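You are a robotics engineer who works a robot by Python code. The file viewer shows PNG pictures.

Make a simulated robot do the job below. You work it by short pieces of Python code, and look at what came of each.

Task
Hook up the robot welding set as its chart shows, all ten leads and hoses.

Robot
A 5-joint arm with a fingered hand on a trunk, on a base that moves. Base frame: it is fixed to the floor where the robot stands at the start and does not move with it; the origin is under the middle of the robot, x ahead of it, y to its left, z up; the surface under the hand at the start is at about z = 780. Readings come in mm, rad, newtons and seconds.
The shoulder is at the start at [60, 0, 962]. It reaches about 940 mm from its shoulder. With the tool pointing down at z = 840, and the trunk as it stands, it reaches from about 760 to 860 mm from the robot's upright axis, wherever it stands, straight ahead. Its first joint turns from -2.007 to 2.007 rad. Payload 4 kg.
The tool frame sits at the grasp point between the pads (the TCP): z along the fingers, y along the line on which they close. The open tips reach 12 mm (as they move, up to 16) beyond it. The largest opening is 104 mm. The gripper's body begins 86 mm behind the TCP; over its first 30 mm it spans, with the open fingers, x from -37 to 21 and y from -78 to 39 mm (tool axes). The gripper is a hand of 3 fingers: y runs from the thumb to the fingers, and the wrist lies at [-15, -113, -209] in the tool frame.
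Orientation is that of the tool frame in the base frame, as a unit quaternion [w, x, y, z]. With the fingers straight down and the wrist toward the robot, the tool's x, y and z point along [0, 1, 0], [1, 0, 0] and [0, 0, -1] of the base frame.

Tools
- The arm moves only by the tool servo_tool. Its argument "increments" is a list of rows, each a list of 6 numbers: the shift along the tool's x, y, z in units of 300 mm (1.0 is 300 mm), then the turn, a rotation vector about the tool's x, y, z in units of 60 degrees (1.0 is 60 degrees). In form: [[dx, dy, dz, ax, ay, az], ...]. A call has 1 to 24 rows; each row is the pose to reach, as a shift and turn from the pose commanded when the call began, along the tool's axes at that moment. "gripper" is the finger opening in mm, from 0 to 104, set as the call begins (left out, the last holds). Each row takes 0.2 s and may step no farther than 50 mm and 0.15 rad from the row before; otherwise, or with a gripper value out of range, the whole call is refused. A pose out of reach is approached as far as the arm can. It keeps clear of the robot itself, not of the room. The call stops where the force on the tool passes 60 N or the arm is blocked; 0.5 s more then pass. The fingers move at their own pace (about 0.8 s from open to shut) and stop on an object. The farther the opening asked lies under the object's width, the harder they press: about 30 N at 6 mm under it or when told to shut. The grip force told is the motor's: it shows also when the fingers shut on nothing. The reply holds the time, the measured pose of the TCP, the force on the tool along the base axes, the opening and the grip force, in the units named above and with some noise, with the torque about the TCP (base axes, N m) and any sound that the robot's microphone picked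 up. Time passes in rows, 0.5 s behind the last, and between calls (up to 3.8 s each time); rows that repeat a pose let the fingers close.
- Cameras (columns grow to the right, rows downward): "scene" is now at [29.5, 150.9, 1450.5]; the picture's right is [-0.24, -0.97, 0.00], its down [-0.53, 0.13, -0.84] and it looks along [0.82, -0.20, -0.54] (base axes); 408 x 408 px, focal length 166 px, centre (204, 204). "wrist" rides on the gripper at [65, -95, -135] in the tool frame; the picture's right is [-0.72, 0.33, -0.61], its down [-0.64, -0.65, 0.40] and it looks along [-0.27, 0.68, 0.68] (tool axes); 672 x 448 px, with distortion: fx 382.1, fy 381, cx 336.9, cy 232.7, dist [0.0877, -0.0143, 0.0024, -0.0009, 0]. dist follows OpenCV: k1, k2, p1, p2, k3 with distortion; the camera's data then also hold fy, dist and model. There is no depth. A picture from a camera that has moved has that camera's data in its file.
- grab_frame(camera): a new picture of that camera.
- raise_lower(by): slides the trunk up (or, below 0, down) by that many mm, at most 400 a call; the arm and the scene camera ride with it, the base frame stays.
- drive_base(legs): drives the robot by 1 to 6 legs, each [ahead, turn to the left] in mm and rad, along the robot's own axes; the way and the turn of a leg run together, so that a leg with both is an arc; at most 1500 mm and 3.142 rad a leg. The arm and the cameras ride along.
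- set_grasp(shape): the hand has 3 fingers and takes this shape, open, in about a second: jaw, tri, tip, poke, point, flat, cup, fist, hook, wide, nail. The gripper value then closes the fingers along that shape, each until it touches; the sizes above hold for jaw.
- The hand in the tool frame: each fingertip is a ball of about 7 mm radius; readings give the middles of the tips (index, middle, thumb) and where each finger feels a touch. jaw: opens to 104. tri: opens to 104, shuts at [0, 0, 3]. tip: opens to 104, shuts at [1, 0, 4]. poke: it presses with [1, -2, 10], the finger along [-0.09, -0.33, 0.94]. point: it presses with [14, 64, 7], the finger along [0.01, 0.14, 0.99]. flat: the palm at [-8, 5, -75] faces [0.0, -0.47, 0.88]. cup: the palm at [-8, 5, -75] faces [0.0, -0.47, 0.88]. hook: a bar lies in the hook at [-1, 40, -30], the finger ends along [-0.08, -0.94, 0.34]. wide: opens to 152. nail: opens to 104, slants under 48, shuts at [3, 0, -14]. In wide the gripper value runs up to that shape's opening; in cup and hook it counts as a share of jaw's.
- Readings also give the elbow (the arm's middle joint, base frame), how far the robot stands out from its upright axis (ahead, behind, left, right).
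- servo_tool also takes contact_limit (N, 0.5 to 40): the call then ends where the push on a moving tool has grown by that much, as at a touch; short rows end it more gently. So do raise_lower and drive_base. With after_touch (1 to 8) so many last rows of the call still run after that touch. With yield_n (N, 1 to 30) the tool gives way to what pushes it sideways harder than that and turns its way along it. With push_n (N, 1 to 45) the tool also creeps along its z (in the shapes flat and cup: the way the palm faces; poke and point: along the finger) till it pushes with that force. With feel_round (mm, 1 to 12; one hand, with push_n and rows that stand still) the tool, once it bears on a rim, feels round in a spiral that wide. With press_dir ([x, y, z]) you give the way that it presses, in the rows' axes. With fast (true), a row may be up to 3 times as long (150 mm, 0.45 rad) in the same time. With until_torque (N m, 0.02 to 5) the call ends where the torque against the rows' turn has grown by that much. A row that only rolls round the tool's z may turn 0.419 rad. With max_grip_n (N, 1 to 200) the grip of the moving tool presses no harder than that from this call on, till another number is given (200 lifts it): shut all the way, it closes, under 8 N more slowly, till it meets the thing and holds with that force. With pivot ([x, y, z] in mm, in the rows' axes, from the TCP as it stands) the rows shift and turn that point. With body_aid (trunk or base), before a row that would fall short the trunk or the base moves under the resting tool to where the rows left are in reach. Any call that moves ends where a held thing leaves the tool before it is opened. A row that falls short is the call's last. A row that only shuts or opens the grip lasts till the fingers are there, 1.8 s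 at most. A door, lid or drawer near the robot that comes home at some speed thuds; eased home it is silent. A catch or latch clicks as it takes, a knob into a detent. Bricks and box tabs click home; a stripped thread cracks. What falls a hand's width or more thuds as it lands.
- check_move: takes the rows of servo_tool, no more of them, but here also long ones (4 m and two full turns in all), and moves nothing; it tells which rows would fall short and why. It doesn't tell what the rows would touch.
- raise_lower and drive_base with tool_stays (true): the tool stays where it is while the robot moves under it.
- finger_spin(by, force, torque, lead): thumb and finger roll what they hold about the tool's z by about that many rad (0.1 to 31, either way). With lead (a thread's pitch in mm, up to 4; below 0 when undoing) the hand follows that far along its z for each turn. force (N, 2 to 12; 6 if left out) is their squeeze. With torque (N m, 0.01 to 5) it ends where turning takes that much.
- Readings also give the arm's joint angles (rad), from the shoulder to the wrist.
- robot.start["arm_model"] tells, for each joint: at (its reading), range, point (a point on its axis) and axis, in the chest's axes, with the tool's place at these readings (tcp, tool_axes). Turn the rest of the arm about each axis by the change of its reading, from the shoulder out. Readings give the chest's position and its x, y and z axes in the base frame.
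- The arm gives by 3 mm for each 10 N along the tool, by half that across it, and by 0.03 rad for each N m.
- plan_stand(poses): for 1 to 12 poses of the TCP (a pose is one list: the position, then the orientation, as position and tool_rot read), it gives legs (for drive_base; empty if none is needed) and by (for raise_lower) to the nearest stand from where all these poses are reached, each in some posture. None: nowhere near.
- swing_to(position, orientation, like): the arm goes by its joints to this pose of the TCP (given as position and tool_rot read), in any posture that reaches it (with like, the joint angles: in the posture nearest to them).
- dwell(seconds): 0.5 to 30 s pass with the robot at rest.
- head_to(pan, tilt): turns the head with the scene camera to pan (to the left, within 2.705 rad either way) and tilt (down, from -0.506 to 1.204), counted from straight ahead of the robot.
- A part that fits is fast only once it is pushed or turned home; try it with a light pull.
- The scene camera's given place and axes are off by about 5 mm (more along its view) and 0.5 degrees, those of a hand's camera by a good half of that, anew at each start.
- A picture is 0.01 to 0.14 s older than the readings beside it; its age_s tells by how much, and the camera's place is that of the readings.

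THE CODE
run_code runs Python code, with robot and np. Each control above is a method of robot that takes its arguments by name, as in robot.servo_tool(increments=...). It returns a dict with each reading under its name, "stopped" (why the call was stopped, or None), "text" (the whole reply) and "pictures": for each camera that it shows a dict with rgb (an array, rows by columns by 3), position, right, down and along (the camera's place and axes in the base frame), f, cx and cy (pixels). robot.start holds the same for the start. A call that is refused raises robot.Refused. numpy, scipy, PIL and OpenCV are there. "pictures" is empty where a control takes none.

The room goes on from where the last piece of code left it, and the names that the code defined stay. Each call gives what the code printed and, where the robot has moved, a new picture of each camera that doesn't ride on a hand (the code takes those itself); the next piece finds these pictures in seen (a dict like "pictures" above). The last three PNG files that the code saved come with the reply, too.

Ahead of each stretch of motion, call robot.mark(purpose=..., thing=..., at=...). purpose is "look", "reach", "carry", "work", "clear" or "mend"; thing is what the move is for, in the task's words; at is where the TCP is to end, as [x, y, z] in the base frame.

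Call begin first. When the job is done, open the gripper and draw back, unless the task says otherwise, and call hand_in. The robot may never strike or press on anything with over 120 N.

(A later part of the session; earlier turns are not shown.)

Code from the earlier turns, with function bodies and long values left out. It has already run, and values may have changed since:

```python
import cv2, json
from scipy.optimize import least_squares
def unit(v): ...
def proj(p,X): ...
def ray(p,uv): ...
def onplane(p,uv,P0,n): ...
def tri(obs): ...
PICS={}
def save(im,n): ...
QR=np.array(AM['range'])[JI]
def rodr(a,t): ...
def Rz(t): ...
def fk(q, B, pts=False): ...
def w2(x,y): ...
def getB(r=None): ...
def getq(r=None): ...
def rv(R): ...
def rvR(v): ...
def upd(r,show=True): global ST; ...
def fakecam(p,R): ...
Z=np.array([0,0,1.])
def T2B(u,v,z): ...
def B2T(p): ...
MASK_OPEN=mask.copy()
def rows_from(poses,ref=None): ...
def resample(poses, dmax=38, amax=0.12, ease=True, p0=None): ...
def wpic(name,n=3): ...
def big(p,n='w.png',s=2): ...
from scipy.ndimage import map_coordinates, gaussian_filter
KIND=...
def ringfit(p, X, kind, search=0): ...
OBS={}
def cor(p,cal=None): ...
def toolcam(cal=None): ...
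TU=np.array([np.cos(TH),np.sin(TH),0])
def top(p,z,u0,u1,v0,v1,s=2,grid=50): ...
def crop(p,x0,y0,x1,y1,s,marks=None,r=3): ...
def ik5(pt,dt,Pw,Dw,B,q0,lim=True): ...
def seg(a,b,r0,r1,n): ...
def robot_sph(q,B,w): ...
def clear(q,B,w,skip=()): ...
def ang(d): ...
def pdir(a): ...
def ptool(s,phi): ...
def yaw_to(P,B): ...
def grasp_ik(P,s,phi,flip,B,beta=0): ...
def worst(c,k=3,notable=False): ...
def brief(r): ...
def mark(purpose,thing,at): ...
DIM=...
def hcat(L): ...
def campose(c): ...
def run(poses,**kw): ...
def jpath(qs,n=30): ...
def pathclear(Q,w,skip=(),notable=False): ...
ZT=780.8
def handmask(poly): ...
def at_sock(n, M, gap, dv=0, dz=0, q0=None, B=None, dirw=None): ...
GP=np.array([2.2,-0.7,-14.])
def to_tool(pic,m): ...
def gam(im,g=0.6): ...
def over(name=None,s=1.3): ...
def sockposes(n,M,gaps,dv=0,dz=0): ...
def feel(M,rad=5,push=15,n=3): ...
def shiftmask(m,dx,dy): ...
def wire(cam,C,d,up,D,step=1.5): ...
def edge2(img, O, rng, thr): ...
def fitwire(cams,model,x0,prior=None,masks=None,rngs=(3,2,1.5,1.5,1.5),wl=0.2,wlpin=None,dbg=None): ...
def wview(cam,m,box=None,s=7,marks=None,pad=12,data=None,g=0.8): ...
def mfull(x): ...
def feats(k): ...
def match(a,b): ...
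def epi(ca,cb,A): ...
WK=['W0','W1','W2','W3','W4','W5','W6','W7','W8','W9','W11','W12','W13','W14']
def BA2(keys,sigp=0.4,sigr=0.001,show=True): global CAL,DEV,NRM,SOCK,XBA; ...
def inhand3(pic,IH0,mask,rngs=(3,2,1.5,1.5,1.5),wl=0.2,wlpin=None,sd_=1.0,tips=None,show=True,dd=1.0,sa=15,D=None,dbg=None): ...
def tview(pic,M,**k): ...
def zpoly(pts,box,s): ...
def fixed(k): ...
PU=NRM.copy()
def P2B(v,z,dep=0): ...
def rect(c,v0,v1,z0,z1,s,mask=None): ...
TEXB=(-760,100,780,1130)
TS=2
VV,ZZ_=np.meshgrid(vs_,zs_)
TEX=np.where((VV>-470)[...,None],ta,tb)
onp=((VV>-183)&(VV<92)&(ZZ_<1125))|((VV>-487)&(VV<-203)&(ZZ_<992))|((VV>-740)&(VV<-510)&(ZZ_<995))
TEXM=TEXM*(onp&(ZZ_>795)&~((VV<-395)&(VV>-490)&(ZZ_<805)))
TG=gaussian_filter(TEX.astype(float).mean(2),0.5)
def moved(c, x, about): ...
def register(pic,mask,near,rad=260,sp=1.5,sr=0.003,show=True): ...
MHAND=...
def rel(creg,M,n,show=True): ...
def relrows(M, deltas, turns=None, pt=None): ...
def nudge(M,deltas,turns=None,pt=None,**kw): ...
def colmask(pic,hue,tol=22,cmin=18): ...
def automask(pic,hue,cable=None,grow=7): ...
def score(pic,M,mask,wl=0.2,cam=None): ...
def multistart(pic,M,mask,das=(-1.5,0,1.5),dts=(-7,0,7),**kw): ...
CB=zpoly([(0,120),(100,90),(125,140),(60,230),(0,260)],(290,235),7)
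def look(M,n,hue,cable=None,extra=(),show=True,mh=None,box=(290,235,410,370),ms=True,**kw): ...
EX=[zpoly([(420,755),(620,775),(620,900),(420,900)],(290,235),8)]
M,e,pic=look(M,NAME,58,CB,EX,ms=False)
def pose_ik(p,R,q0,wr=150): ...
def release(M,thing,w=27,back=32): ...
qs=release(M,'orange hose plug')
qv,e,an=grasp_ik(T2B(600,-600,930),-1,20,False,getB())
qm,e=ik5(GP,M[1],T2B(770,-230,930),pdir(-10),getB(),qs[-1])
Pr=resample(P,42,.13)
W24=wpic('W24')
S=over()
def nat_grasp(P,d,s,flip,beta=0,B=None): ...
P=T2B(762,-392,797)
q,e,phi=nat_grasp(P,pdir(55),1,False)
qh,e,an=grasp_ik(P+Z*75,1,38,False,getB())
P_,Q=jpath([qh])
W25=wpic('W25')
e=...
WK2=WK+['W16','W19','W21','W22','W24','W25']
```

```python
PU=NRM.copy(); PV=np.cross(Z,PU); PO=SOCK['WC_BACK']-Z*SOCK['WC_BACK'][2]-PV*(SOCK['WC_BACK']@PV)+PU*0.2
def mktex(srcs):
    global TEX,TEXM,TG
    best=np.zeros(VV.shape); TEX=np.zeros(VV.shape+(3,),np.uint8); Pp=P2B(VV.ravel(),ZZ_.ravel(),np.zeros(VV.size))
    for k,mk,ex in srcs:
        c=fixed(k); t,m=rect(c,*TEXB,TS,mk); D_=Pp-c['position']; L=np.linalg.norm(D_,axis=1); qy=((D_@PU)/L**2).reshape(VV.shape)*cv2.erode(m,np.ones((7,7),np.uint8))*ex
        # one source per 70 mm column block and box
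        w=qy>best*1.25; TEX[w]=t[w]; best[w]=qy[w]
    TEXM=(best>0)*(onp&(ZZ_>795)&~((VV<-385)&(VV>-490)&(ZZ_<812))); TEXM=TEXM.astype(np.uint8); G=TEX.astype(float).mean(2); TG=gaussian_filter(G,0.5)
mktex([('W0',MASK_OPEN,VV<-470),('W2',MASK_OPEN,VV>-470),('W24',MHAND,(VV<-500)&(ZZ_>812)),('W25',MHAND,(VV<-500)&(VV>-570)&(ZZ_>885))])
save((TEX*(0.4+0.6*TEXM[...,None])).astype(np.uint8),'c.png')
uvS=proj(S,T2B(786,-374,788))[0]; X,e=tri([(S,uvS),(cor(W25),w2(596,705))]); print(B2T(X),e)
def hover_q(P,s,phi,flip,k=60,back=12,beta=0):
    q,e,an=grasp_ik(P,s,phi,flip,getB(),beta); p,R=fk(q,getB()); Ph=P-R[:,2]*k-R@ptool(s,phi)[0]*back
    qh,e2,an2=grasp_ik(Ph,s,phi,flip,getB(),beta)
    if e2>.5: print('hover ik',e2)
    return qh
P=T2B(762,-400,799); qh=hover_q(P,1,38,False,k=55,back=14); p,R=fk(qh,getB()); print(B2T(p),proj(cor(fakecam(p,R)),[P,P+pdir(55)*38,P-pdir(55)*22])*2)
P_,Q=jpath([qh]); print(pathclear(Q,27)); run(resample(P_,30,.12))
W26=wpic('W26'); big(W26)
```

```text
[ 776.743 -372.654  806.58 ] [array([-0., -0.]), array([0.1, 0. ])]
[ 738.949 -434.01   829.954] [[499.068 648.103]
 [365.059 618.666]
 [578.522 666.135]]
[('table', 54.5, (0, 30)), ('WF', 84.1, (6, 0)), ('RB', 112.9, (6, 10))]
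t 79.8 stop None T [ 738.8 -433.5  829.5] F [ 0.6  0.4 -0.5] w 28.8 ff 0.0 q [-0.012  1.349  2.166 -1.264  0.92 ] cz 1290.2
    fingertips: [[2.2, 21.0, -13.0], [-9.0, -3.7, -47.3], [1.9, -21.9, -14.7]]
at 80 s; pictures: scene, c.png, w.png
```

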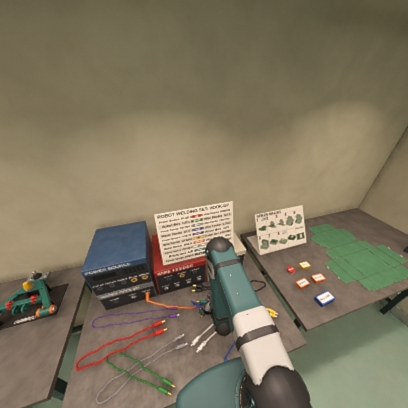

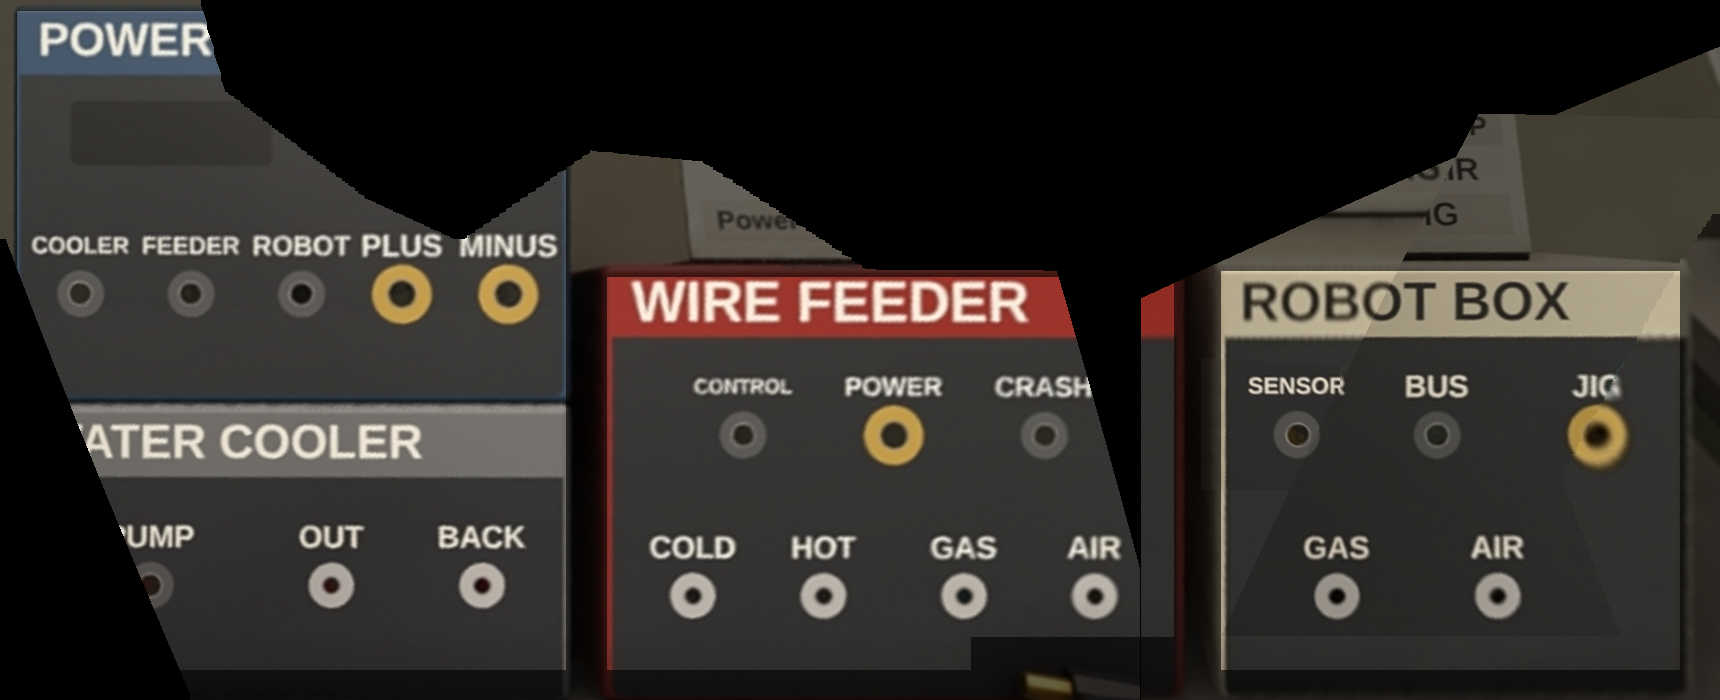

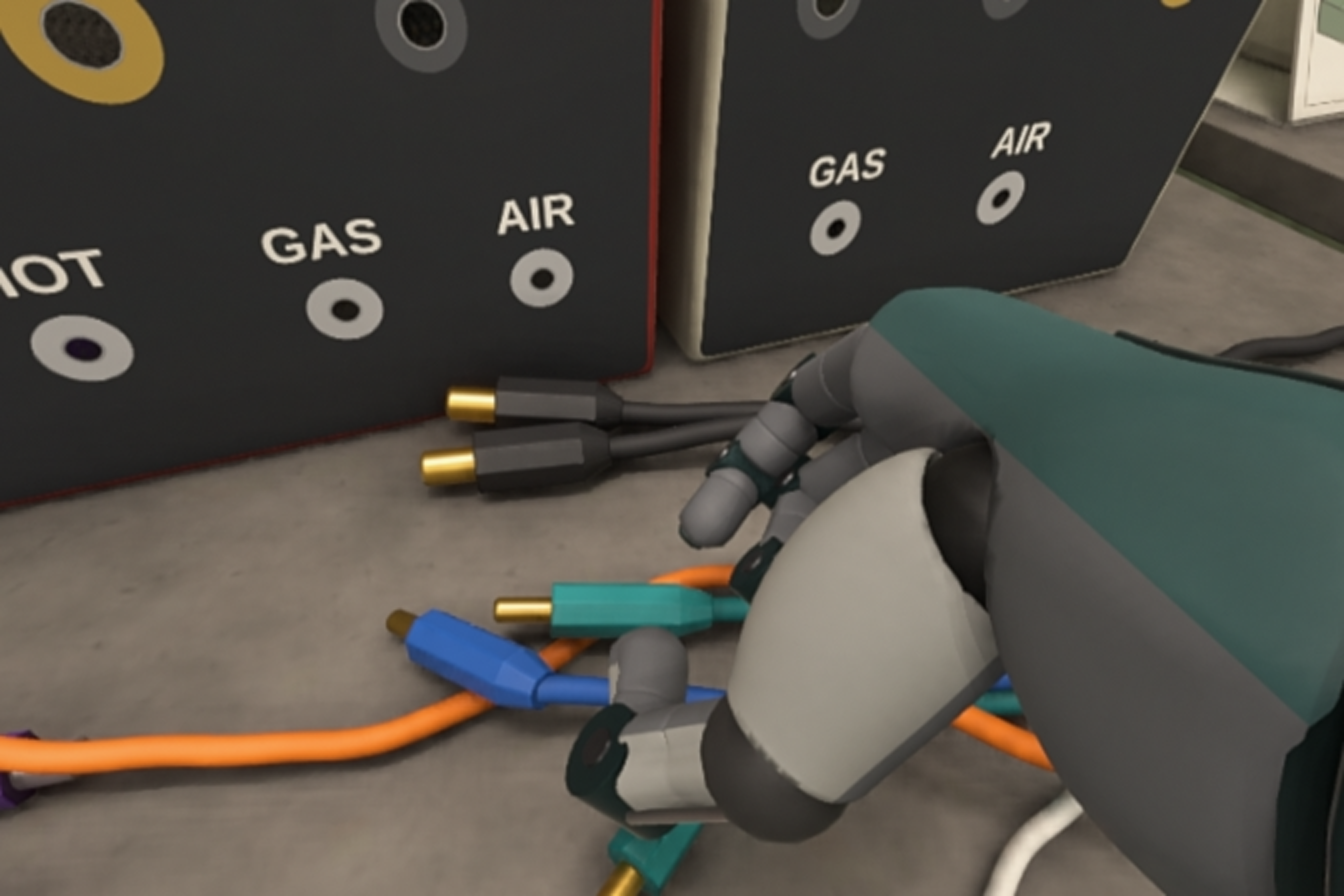

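```python
def init3(cam,kind,tip,rear,ztip=None,zrear=None):
    D=DIM[kind]; Lt=D['L']+D['Lt']+D['Lp']; z=ZT+D['W']/2; ra,rb=ray(cam,[w2(*tip),w2(*rear)]); c=cam['position']; a=c+ra*((ztip or z)-c[2])/ra[2]
    if zrear is None: b=c+rb*(z-c[2])/rb[2]
    elif zrear in('near','far'):
        t0=(a-c)@rb; h=np.sqrt(max(0,Lt**2-(np.sum((a-c)**2)-t0**2))); b=c+rb*(t0-h if zrear=='near' else t0+h)
    else: b=c+rb*(zrear-c[2])/rb[2]
    d=unit(a-b); print('click len',round(np.linalg.norm(a-b),1),'of',Lt); return ((a+b)/2+d*(Lt/2-D['Lp']),d,Z,D)
def fit3(cams,m0,masks=None,sz=None,sp=None,rngs=(4,3,2,1.5,1.5),wl=0.2,wlpin=None,name='a.png',s=6,roll=0):
    C0,d0,u0,D=m0; e1=unit(np.cross(u0,d0)); e2=np.cross(d0,e1); G0=C0-d0*20; z0=ZT+D['W']/2; dbg=[]
    def m(x):
        Rr=rvR(np.radians(x[3]*e1+x[4]*e2+(x[5]+roll)*d0)); d=Rr@d0; return G0+x[:3]+d*20,d,Rr@e2,D
    def prior(x):
        C,d,_,_=m(x); return np.r_[x[:3]/10,x[3:5]/15,x[5]/15,((C-d*20)[2]-z0)/sz*3 if sz else 0,np.degrees(d[2])/sp*3 if sp else 0]
    x,e,n,sd=fitwire(cams,m,np.zeros(6),prior=prior,masks=masks,rngs=rngs,wl=wl,wlpin=wlpin,dbg=dbg); M=m(x); G=M[0]-M[1]*20
    print('plug mid',B2T(G).round(1),'h',round(G[2]-z0,1),'ang',round(ang(M[1]),1),'pitch',round(np.degrees(np.arcsin(M[1][2])),1),'roll',round(x[5]+roll),'err',round(e,2),n,'sd',sd.round(1))
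    if name: save(hcat([wview(c,M,data=dd,s=s) for c,dd in zip(cams,dbg)]),name)
    return M
MOPEN=handmask([(280,448),(281,375),(302,350),(303,322),(315,310),(338,311),(346,326),(346,348),(360,348),(368,300),(362,285),(372,268),(355,277),(338,272),(338,250),(355,228),(395,180),(432,140),(560,158),(672,183),(672,448)])
c=cor(W26); print(B2T(tri([(cor(W25),w2(596,705)),(c,w2(396,622))])[0]))
pl=fit3([c],init3(c,'hose',(396,622),(541,690),ztip=787,zrear=798),masks=[MOPEN])
plT=fit3([c],init3(c,'hose',(497,610),(712,608),ztip=790,zrear=795),masks=[MOPEN],name='c.png')
D=DIM['pow']; ims=[]
for tip,rear in(((424,468),(612,448)),((449,405),(622,410))):
    m0=init3(c,'pow',tip,rear); dbg=[]
    x,e,n,sd=fitwire([c],mfull,list(B2T(m0[0]))+[ang(m0[1]),0,20,35.7,10.3,12,11.5,16,0],dbg=dbg,wl=.7,wlpin=.15,prior=lambda x:np.array([(x[2]-ZT-x[5]/2)/.05,x[4]/.1,(x[6]-35.7)/.5,x[11]/5])); print(x,e,n); ims.append(wview(c,mfull(x),data=dbg[0],g=.6))
save(hcat(ims),'d.png')
```

```text
[ 788.562 -374.256  784.65 ]
click len 53.9 of 61.0
plug mid [ 760.4 -392.9  797. ] h 9.0 ang 33.9 pitch -18.7 roll 14 err 0.13 214 sd [0.4 0.1 0.7 0.2 0.2 0.4]
click len 62.1 of 61.0
plug mid [ 762.6 -434.   794.9] h 6.9 ang 74.2 pitch 7.0 roll 0 err 0.22 227 sd [0.4 0.1 0.5 0.8 0.6 0.5]
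click len 63.7 of 61.0
[ 838.155 -414.069  791.173   79.341   -0.003   20.747   35.7     60.475  -39.115   11.405   21.192    1.709] 0.2168533843611449 196
click len 63.6 of 61.0
[ 866.343 -422.718  791.177   66.124    0.001   20.752   36.21     8.892   10.578   12.349   15.964    2.264] 0.18622554005480718 144
at 80 s; pictures: a.png, c.png
```

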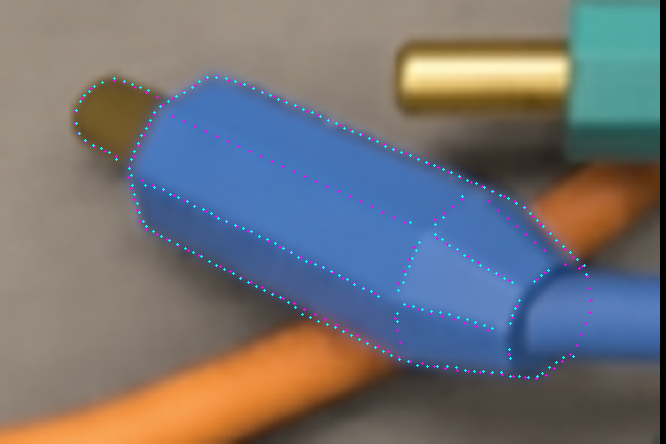

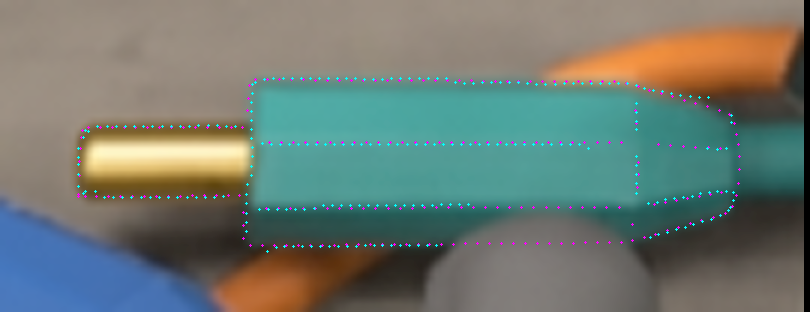

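```python
DIM['pow']=dict(W=20.7,L=35.7,Lt=10.3,Wr=11.5,Dp=12.0,Lp=16.0)
def axis_grasp(pl,s,phi,D,flip=False,B=None,off=0,dz=0,lat=0,show=True,w=27):
    B=getB() if B is None else B; C,d,_,Dm=pl; P=C-d*D+Z*dz+unit(np.cross(Z,d))*lat; pt=ptool(s,phi)[0]; best=None; dw=Rz(np.radians(off))@d
    for r in((2.6,-2.6) if flip else (0,)):
        q,e=ik5(GP,pt,P,dw,B,[yaw_to(P,B),1.3,1.2 if flip else 2.0,1.3 if flip else -.8,r])
        if best is None or e<best[1]: best=(q,e)
    q,e=best; p,R=fk(q,B); tips=np.array([[2.2,w/2+7,-13],[2,-w/2-8,-14.7]])@R.T+p
    if show: print('phi',phi,'e',round(e,1),'q',q.round(2),'ytilt',round(np.degrees(np.arcsin(R[2,1])),1),'tips',B2T(tips).round(0).tolist(),worst(clear(q,B,w),2))
    return q,P
for phi in(26,30,34):
    for off in(0,-8): axis_grasp(plT,1,phi,22,off=off)
save(top(cor(W26),790,700,890,-520,-330,5,grid=10*2),'o.png')
```

```text
phi 26 e 20.9 q [-0.06  1.92  1.56 -2.    0.38] ytilt 52.5 tips [[776.0, -430.0, 810.0], [752.0, -419.0, 777.0]] [('table', -37.9, 60), ('WF', 97.6, 2)]
phi 26 e 0.0 q [-0.03  1.72  1.81 -1.73  0.51] ytilt 32.9 tips [[778.0, -444.0, 805.0], [746.0, -428.0, 784.0]] [('table', -10.4, 27), ('WF', 91.1, 2)]
phi 30 e 34.4 q [-0.08  1.93  1.54 -2.    0.43] ytilt 51.6 tips [[777.0, -423.0, 809.0], [753.0, -411.0, 777.0]] [('table', -41.8, 60), ('WF', 96.8, 2)]
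phi 30 e 0.1 q [-0.03  1.92  1.57 -2.    0.43] ytilt 50.6 tips [[774.0, -443.0, 811.0], [750.0, -429.0, 779.0]] [('table', -36.3, 60), ('WF', 99.4, 2)]
phi 34 e 47.8 q [-0.09  1.94  1.52 -2.    0.47] ytilt 50.6 tips [[778.0, -416.0, 808.0], [754.0, -403.0, 776.0]] [('table', -45.8, 60), ('WF', 96.2, 2)]
phi 34 e 13.4 q [-0.05  1.93  1.55 -2.    0.48] ytilt 49.7 tips [[775.0, -436.0, 810.0], [752.0, -421.0, 778.0]] [('table', -40.3, 60), ('WF', 98.3, 2)]
at 80 s; pictures: o.png
```

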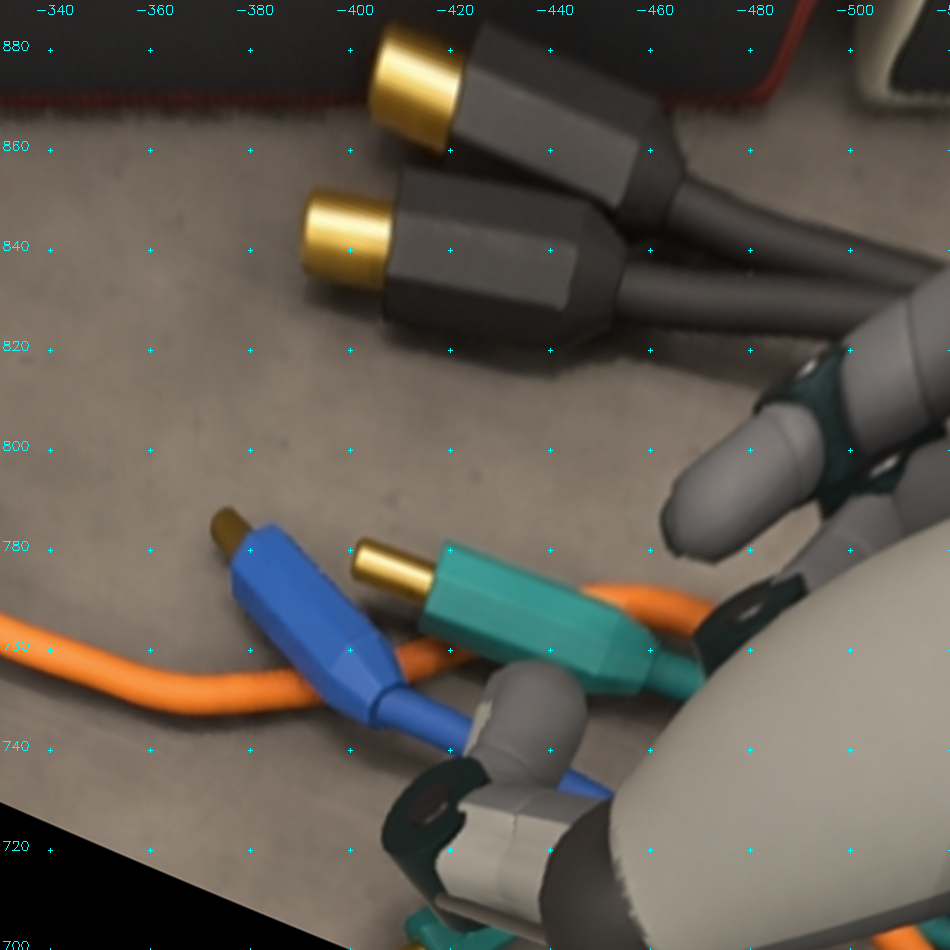

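```python
tc=toolcam(); ex=np.array([1.,0,0])
print('open: mid DIP',onplane(tc,[w2(757,566)],[-2,0,0],ex),'mid PIP',onplane(tc,[w2(787,484)],[-3,0,0],ex),'index DIP',onplane(tc,[w2(716,462)],[12,0,0],ex),'index PIP',onplane(tc,[w2(790,380)],[15,0,0],ex),'thumb IP',onplane(tc,[w2(596,748)],[10,0,0],ex))
print('shut: mid',onplane(tc,[w2(781,503)],[-3,0,0],ex),'index DIP',onplane(tc,[w2(700,478)],[12,0,0],ex),'PIP',onplane(tc,[w2(770,398)],[15,0,0],ex),'thumb IP',onplane(tc,[w2(622,692)],[11,0,0],ex))
save(gam(hcat([crop(W26,325,165,450,320,6),crop(PICS['W18'],325,165,450,320,6)]),.6),'a.png')
```

```text
open: mid DIP [[ -2.      2.087 -32.396]] mid PIP [[ -3.     28.958 -31.62 ]] index DIP [[ 12.     27.106 -23.359]] index PIP [[ 15.     37.168 -46.983]] thumb IP [[ 10.    -44.515 -22.048]]
shut: mid [[ -3.     22.398 -31.805]] index DIP [[ 12.     24.059 -18.975]] PIP [[ 15.     34.706 -41.59 ]] thumb IP [[ 11.    -34.947 -24.647]]
at 80 s; pictures: a.png
```

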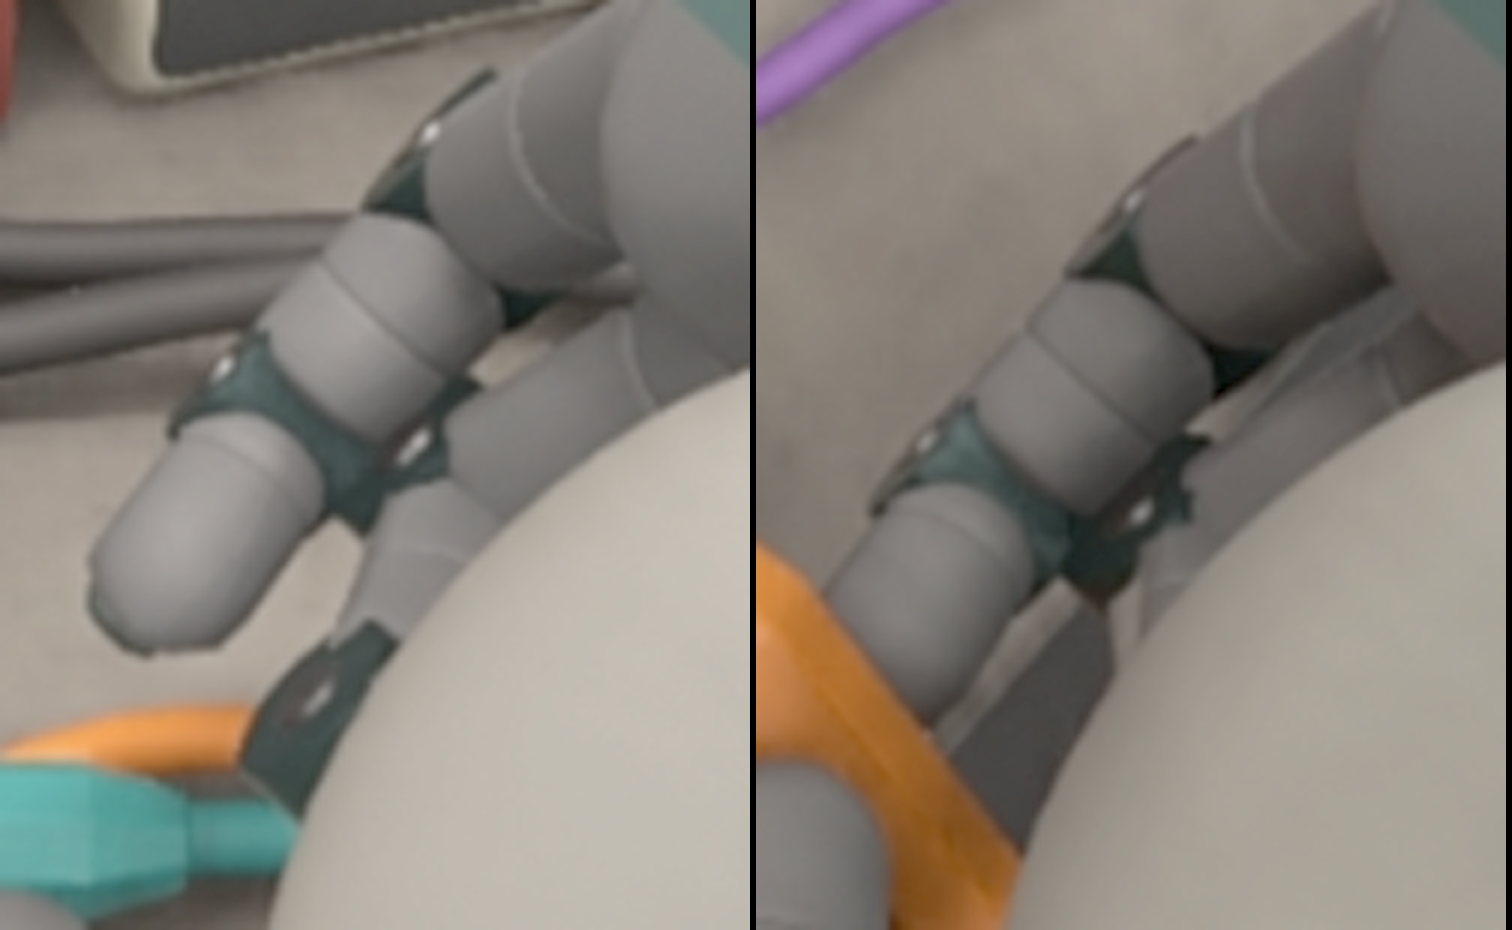

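```python
mark('reach','teal hose plug',plT[0]-plT[1]*23)
r=upd(robot.set_grasp(shape='tip'),False); brief(r)
GPN=GP.copy(); GP=np.array([1.,0,3.5])
Pg=plT[0]-plT[1]*24
for phi in(30,34): q,e,an=grasp_ik(Pg,1,phi,False,getB()); print(phi,e,an,q)
q,e,an=grasp_ik(Pg+Z*17-pdir(60)*9,1,33,False,getB()); P_,Q=jpath([q]); run(resample(P_,14,.05),gripper=25)
W27=wpic('W27'); big(W27)
```

```text
t 80.7 stop None T [ 739.  -433.7  829.5] F [ 0.7 -0.7  0. ] w 91.4 ff 0.0 q [-0.012  1.349  2.166 -1.264  0.92 ] cz 1290.2
    fingertips: [[-0.1, 56.2, 3.0], [-9.0, -3.7, -47.3], [1.1, -57.4, 1.9]]
30 9.026634657982798e-13 54.22353185098839 [-0.007  1.366  2.037 -1.068  0.765]
34 5.731307938408606e-13 51.06713750365106 [-0.004  1.397  2.034 -1.136  0.842]
t 82.1 stop None T [ 755.2 -446.9  814.5] F [ 0.2 -0.3  0. ] w 28.8 ff 3.1 q [ 0.016  1.337  2.096 -1.131  0.824] cz 1290.2
    fingertips: [[-0.4, 22.3, 3.7], [-9.0, -3.7, -47.3], [-0.4, -22.6, 4.1]]
at 82 s; pictures: scene, w.png
```

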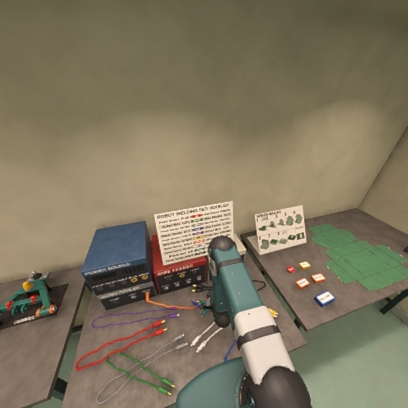

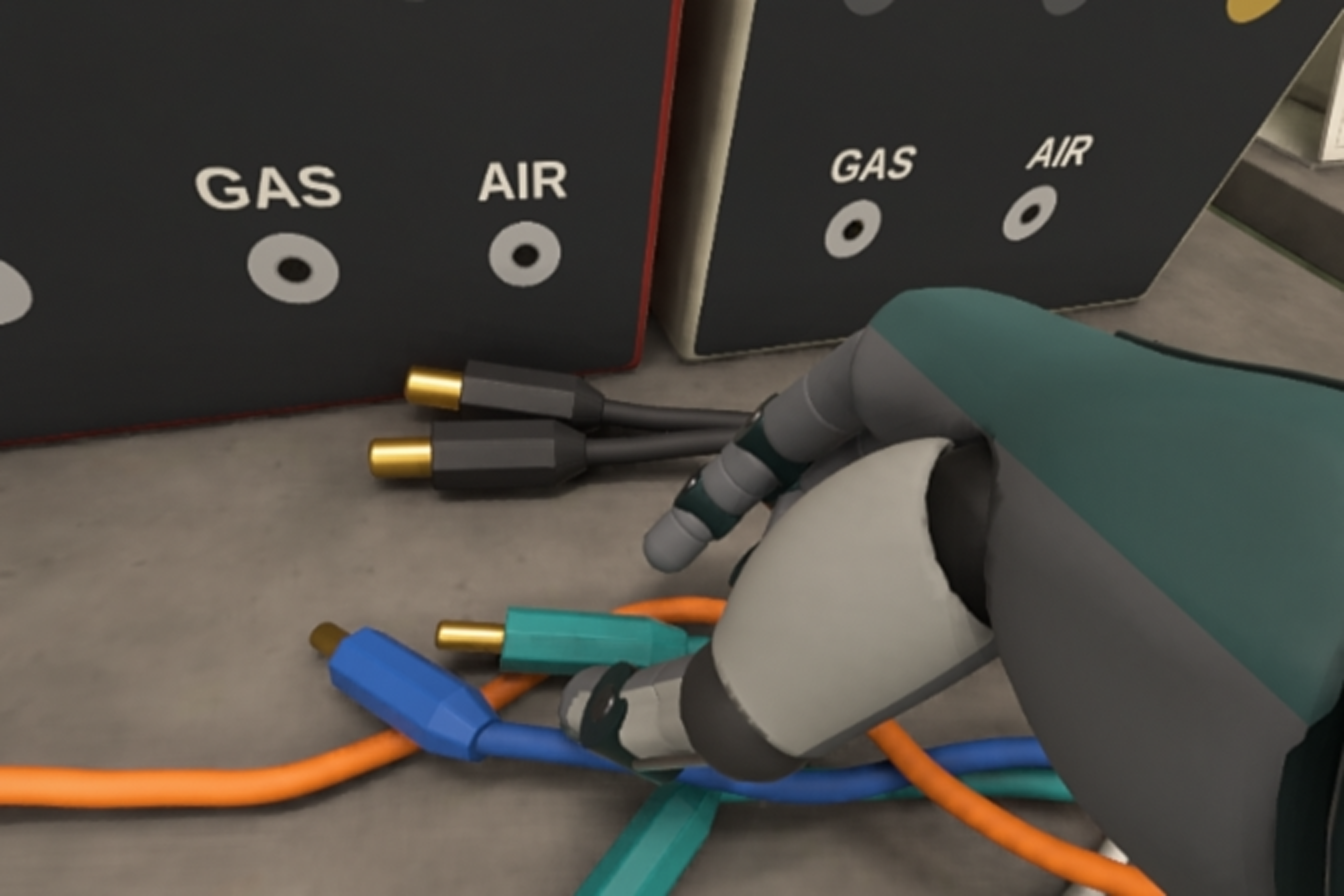

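```python
MTIP=handmask([(277,360),(280,338),(295,330),(312,329),(345,325),(355,320),(360,290),(372,266),(350,275),(338,288),(320,280),(320,265),(340,238),(375,198),(432,140),(560,158),(672,183),(672,448),(500,448),(500,330),(420,370),(395,392),(345,388),(335,394),(310,385)])
plT=fit3([cor(W26),cor(W27)],plT,masks=[MOPEN,MTIP],rngs=(3,2,1.5,1.5))
plT=fit3([cor(W27)],plT,masks=[MTIP],rngs=(3,2,1.5,1.5),name=None)
def moveto(q,dmax=14,amax=.05,**kw):
    P_,Q=jpath([q]); return run(resample(P_,dmax,amax),**kw)
Pg=plT[0]-plT[1]*23+Z*0.8; q,e,an=grasp_ik(Pg,1,31,False,getB()); print(an)
moveto(q,7,gripper=21)
r=upd(robot.servo_tool(increments=[[0]*6]*3,gripper=1),False); brief(r)
W28=wpic('W28'); big(W28)
```

```text
plug mid [ 765.4 -435.   791.1] h 3.2 ang 71.0 pitch 2.7 roll 0 err 0.49 414 sd [0.3 0.1 0.4 0.8 0.5 0.5]
plug mid [ 762.3 -434.   797. ] h 9.1 ang 72.7 pitch 4.4 roll 1 err 0.21 219 sd [0.3 0.1 0.5 1.  0.7 0.4]
53.5266634874785
t 83.4 stop None T [ 761.9 -438.8  799. ] F [ 0.4 -0.   0.2] w 20.6 ff 0.1 q [-0.003  1.363  2.042 -1.079  0.78 ] cz 1290.2
    fingertips: [[-0.1, 18.3, 3.9], [-8.8, -3.8, -46.9], [1.2, -18.3, 3.1]]
t 85.1 stop None T [ 761.9 -438.8  798.7] F [ 0.4 -0.2 -0.2] w 5.6 ff 29.6 q [-0.003  1.365  2.04  -1.079  0.78 ] cz 1290.2
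    mean force: [-0.08, -0.14, 0.25]
    fingertips: [[1.0, 10.0, 3.6], [-8.2, -2.5, -56.5], [-1.3, -12.1, 2.4]]
    touch: [[1.2, 7.4, 4.0], -, [-0.5, -8.1, 2.8]]
at 85 s; pictures: scene, a.png, w.png
```

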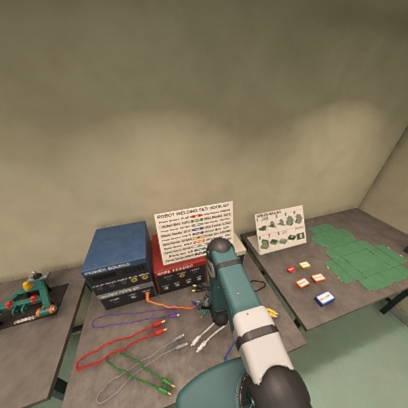

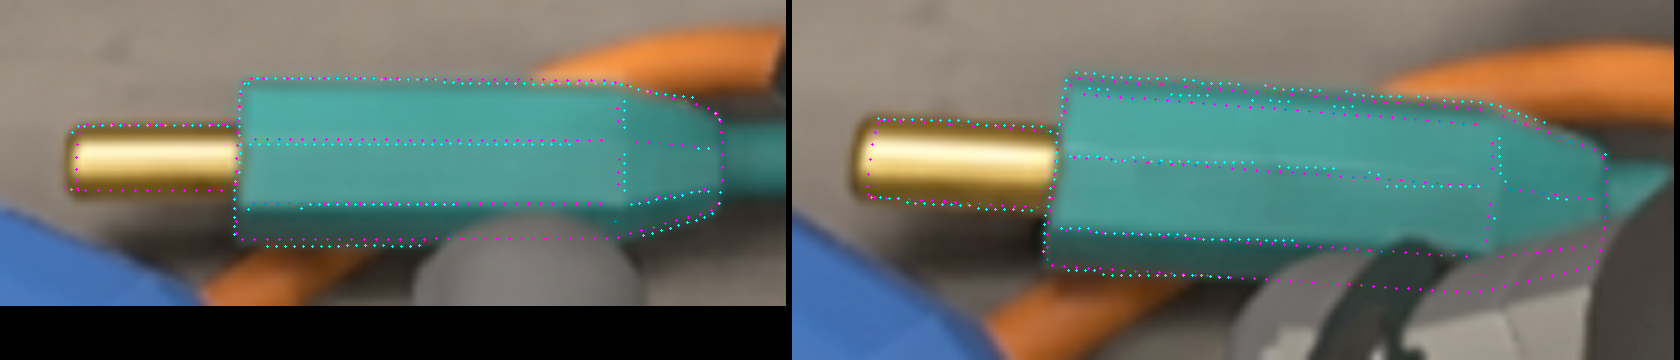

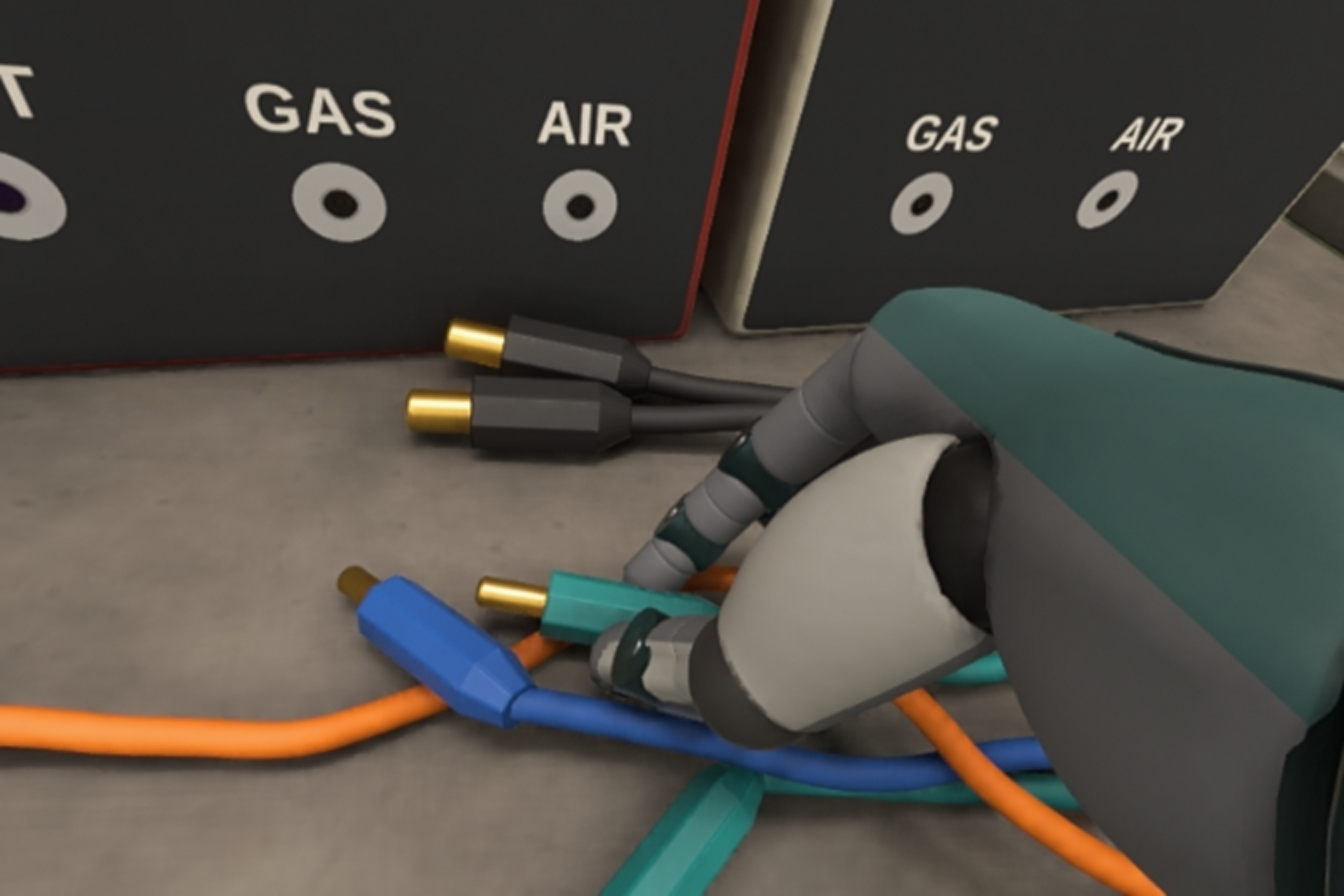

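```python
for k in('W21','W22'):
    pic=PICS[k]; cr=register(pic,MHAND,SOCK['WC_BACK']); mk=automask(pic,58,CB); cv2.fillPoly(mk,[np.array(EX[0],np.int32)],0); p,R,e=rel(cr,M,'WC_BACK'); up=R@M[2]
    D0=DIM['hose']
    def mm(x):
        d=unit(PU+PV*np.radians(x[0])+Z*np.radians(x[1])); return SOCK['WC_BACK']+PU*x[3]+PV*x[5]+Z*x[6],d,rodr(d,np.radians(x[2]))@up,{kk:v*x[4] for kk,v in D0.items()}
    x,e,n,sd=fitwire([cr],mm,[-1,2,0,0,1.02,0,0],prior=lambda x:np.array([x[3]/.2,x[5]/.1,x[6]/.1]),masks=[mk]); print(k,x,e,n,sd)
MTIPC=handmask([(293,325),(298,313),(310,308),(322,303),(340,306),(357,304),(362,284),(344,296),(330,294),(310,290),(310,278),(335,250),(370,212),(432,140),(560,158),(672,183),(672,448),(500,448),(500,320),(410,360),(390,378),(355,368),(340,356),(305,348),(294,338)])
pic=W28; IH=to_tool(pic,plT); dbg=[]
for sd_ in(20,1):
    M=inhand3(pic,IH,MTIPC,rngs=(6,4,3,2,1.5,1.5),dbg=dbg,sd_=sd_)
save(tview(pic,M,data=dbg[0],s=8),'a.png')
```

```text
reg [ 2.3  0.3 -0.5] [ 0.08 -0.11  0.05] sd [0.2 0.1 0.1] 2657 2.0
   tip(depth,left,up) [14.3  0.5  2.1] dir [-0.7  1.8]
W21 [-1.351  3.169  1.316  0.04   1.016  0.566  0.024] 0.13151061401918906 158 [0.175 0.424 0.479 0.204 0.003 0.096 0.108]
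reg [ 2.6 -0.5 -0. ] [ 0.13 -0.03  0.05] sd [0.2 0.1 0.1] 2681 1.9
   tip(depth,left,up) [13.7  0.1  2.7] dir [-0.9  1.9]
W22 [-0.796  1.062  0.041  0.048  1.01   0.682  0.026] 0.13710368472770923 151 [0.182 0.422 0.526 0.21  0.003 0.104 0.11 ]
inhand dx [-0.7  0.1 -1.  -0.3 -2.6 -0.2] sd [0.2 0.4 0.6 1.  0.7 0.4] err 0.19 171 d [ 0.863 -0.282  0.418] tip [ 33.  -12.1  18.8] tips-axis [11.2 10.7] yaw -9.7 a.p 0.16 D 23.4
inhand dx [-0.9  0.5 -0.4 -0.3 -2.7 -0.4] sd [0.2 0.4 0.6 1.1 0.7 0.4] err 0.2 172 d [ 0.863 -0.282  0.419] tip [ 32.8 -11.8  19.4] tips-axis [10.9 11.1] yaw -9.7 a.p 0.17 D 23.4
at 85 s; pictures: a.png
```

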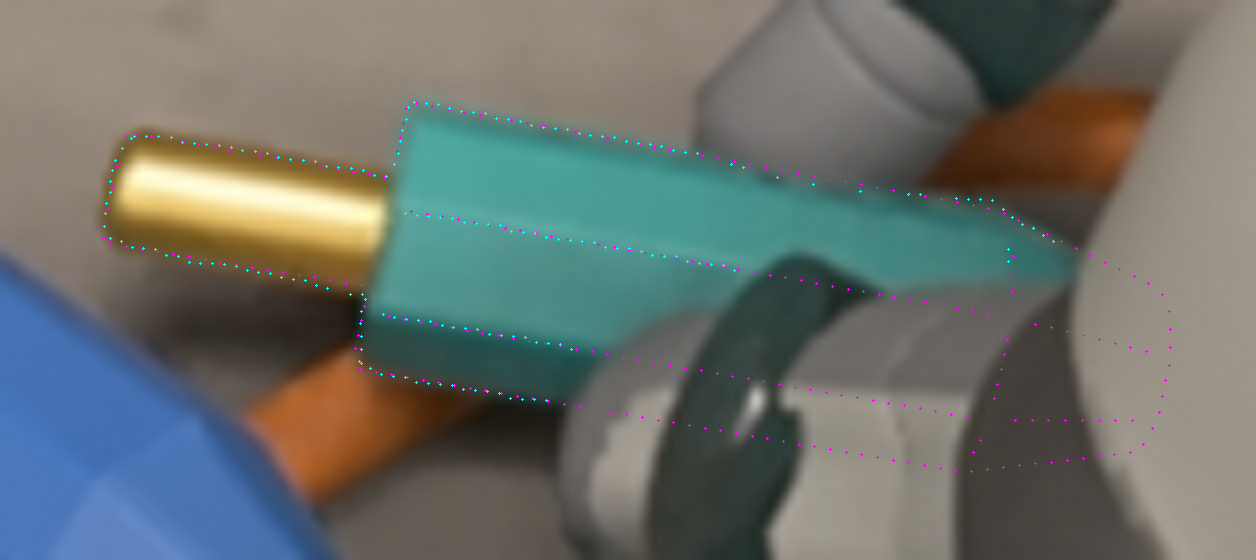

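```python
DIM['hose']=dict(W=14.5,L=36.2,Lt=10.4,Wr=9.1,Dp=6.4,Lp=15.3)
def hand_sph(w):
    y=w/2+5; S=[]
    tip=(0.5,y,3.6); dip=(3,y+13,-10); pip=(7,y*.5+26,-34); mcp=(12,26,-70)
    S+=[seg(tip,dip,8,9,3),seg(dip,pip,9,10,4),seg(pip,mcp,10,13,5)]
    S+=[seg((-9,-4,-50),(-10,1,-35),8,8.5,3),seg((-10,1,-35),(-11,27,-32),8.5,9.5,4),seg((-11,27,-32),(-16,26,-70),10,13,5)]
    tip=(0.5,-y,3); ip=(0,-y-12,-17); mp=(0,-y*.4-32,-48); cm=(0,-33,-85)
    S+=[seg(tip,ip,8.5,10,4),seg(ip,mp,10,12,4),seg(mp,cm,13,19,4)]
    for x in(-18,3): S+=[seg((x,20,-80),(x,-45,-110),19,19,5)]
    S+=[seg((-15,-40,-112),(-15,-71,-153),28,34,4),seg((-15,-71,-153),(-15,-113,-209),38,47,4),np.array([[69.5,-106,-146,17]]),seg((69,-106,-146),(0,-80,-150),7,7,5)]
    return np.vstack(S)
HS={}; GP=np.array([0.5,0,3.5])
B=getB(); q1=grasp_ik(T2B(772,-434,808),1,36,False,B)[0]; q2=grasp_ik(T2B(793,-426,803),1,46,False,B)[0]; q3,e,an=grasp_ik(T2B(793,-426,789.5),1,47,False,B); print(an,worst(clear(q3,B,14),3))
mark('carry','teal hose plug',SOCK['RB_AIR']-PU*23)
P_,Q=jpath([q1,q2]); run(resample(P_,12,.07))
p,R=fk(getq(),getB()); P3=fk(q3,B); r=run([(lambda o:o)(fk(getq()+(q3-getq())*f,B)) for f in np.linspace(.2,1,7)],contact_limit=9)
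W29=wpic('W29'); big(W29)
```

```text
44.88277870543168 [('table', 1.3, 24), ('WF', 68.1, 2), ('RB', 83.3, 6)]
t 86.6 stop None T [ 792.3 -427.7  803.1] F [-0.6 -0.4 -0.2] w 5.6 ff 29.9 q [-0.026  1.457  1.953 -1.25   1.044] cz 1290.2
    fingertips: [[1.0, 10.0, 3.6], [-7.6, -1.3, -59.8], [-1.3, -12.1, 2.4]]
    touch: [[0.2, 7.0, 4.2], -, [-0.1, -8.8, 3.6]]
t 88.9 stop stopped in row 7: the force on the tool changed by as much as was asked; the commanded pose now lies on the row's line, as far along as the tool got T [ 790.6 -426.9  795.4] F [-0.3  0.2  2.3] w 5.6 ff 30.3 q [-0.028  1.497  1.923 -1.274  1.059] cz 1289.5
    fingertips: [[1.0, 10.0, 3.6], [-7.6, -1.3, -59.8], [-1.3, -12.1, 2.4]]
    touch: [[1.0, 6.7, 5.1], -, [-0.6, -7.7, 3.2]]
    stopped in row 7: the force on the tool changed by as much as was asked; the commanded pose now lies on the row's line, as far along as the tool got
at 89 s; pictures: scene, w.png
```

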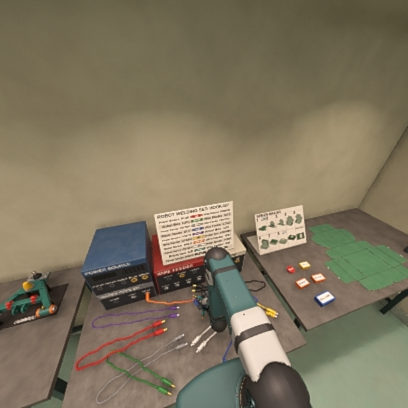

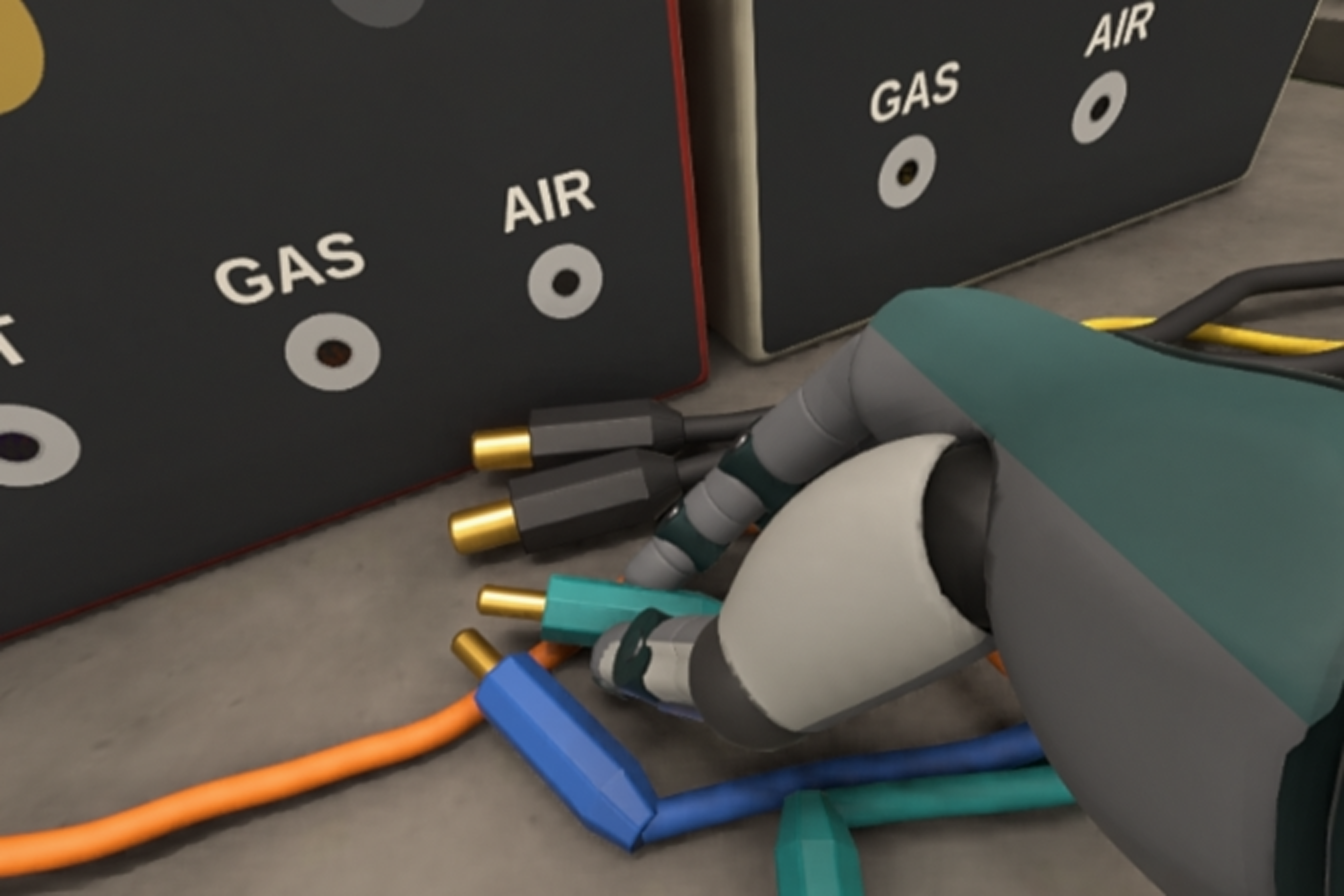

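```python
M=(M[0],M[1],M[2],DIM['hose']); dbg=[]; M=inhand3(W29,M,MTIPC,rngs=(5,4,3,2,1.5,1.5),dbg=dbg,dd=0.3)
p,R=campose(W29); print('world',ang(R@M[1]),np.degrees(np.arcsin((R@M[1])[2])),B2T(p+R@(M[0]-M[1]*46.6)))
for g in(0,-6,-15.3):
    q,e=at_sock('RB_AIR',M,g); print(g,q,worst(clear(q,getB(),14),3))
for phi in(52,56,60):
    q,e,an=grasp_ik(p+R@GP,1,phi,False,getB()); c_=clear(q,getB(),14); S_=robot_sph(q,getB(),14); h=S_[:,2]-S_[:,3]-ZT; print(phi,an,e,q,np.sort(h[36:])[:3],h[12:24].min())
```

```text
inhand dx [-0.8  1.3  1.3 -1.2  4.2  0.4] sd [0.2 0.4 0.6 1.  0.6 0.4] err 0.16 153 d [ 0.852 -0.351  0.388] tip [ 31.9 -13.2  19.7] tips-axis [ 9.7 12.2] yaw -13.7 a.p 0.1 D 22.8
world 67.12532954690022 20.954302741324 [ 783.073 -445.118  782.798]
0 [0.363 1.215 1.486 0.334 1.703] [('RB', 5.9, 54), ('chart', 16.8, 54), ('table', 38.1, 0)]
-6 [0.359 1.224 1.461 0.35  1.708] [('RB', 5.9, 54), ('chart', 11.0, 54), ('table', 38.1, 0)]
-15.3 [0.352 1.239 1.421 0.375 1.714] [('chart', 2.0, 54), ('RB', 5.9, 54), ('table', 38.1, 0)]
52 42.83657091189662 3.828920335117849e-13 [-0.03   1.544  1.901 -1.36   1.131] [30.067 34.685 39.302] 15.03171371390465
56 41.3817383626272 4.334164531679796e-13 [-0.03   1.585  1.876 -1.427  1.185] [24.593 28.787 32.981] 12.55527099514984
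60 40.148718485358245 4.312239372707748e-13 [-0.03   1.626  1.846 -1.49   1.236] [18.966 22.716 26.466] 10.028562862799504
at 89 s; pictures: none, as the robot has not moved
```

```python
B=getB(); p0,R0=fk(getq(),B); G=p0+R0@GP; q=grasp_ik(G-Z*1.0,1,57,False,B)[0]
r=upd(robot.servo_tool(increments=rows_from([fk(getq()+(q-getq())*f,B) for f in(.2,.45,.7,.9,1)],(p0,R0)),contact_limit=14),False); brief(r)
W30=wpic('W30'); dbg=[]; M=inhand3(W30,M,MTIPC,rngs=(6,4,3,2,1.5,1.5),dbg=dbg,dd=0.3); save(hcat([tview(W30,M,data=dbg[0],s=6,pad=40)]),'a.png')
for g in(0,-15.3):
    q,e=at_sock('RB_AIR',M,g); print(g,q,worst(clear(q,getB(),14),3))
```

```text
t 90.2 stop None T [ 790.1 -426.8  794.1] F [0.7 0.  9. ] w 5.6 ff 29.8 q [-0.026  1.599  1.862 -1.442  1.197] cz 1289.6
    fingertips: [[1.0, 10.0, 3.6], [-7.6, -1.3, -59.8], [-1.3, -12.1, 2.4]]
    touch: [[0.4, 8.0, 4.5], -, [0.4, -7.6, 2.8]]
inhand dx [ 0.6 -1.1 -2.2 16.3 -5.1  1.6] sd [0.1 0.2 0.3 0.6 0.4 0.4] err 0.22 162 d [ 0.718 -0.27   0.641] tip [ 27.4 -11.2  27.2] tips-axis [10.8 11.1] yaw -9.1 a.p 0.35 D 22.7
0 [ 0.357  1.199  1.707 -0.154  1.837] [('RB', 26.0, 24), ('table', 35.6, 0), ('chart', 71.0, 54)]
-15.3 [ 0.346  1.214  1.652 -0.113  1.849] [('RB', 10.7, 24), ('table', 35.5, 0), ('chart', 56.2, 54)]
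at 90 s; pictures: scene, a.png
```

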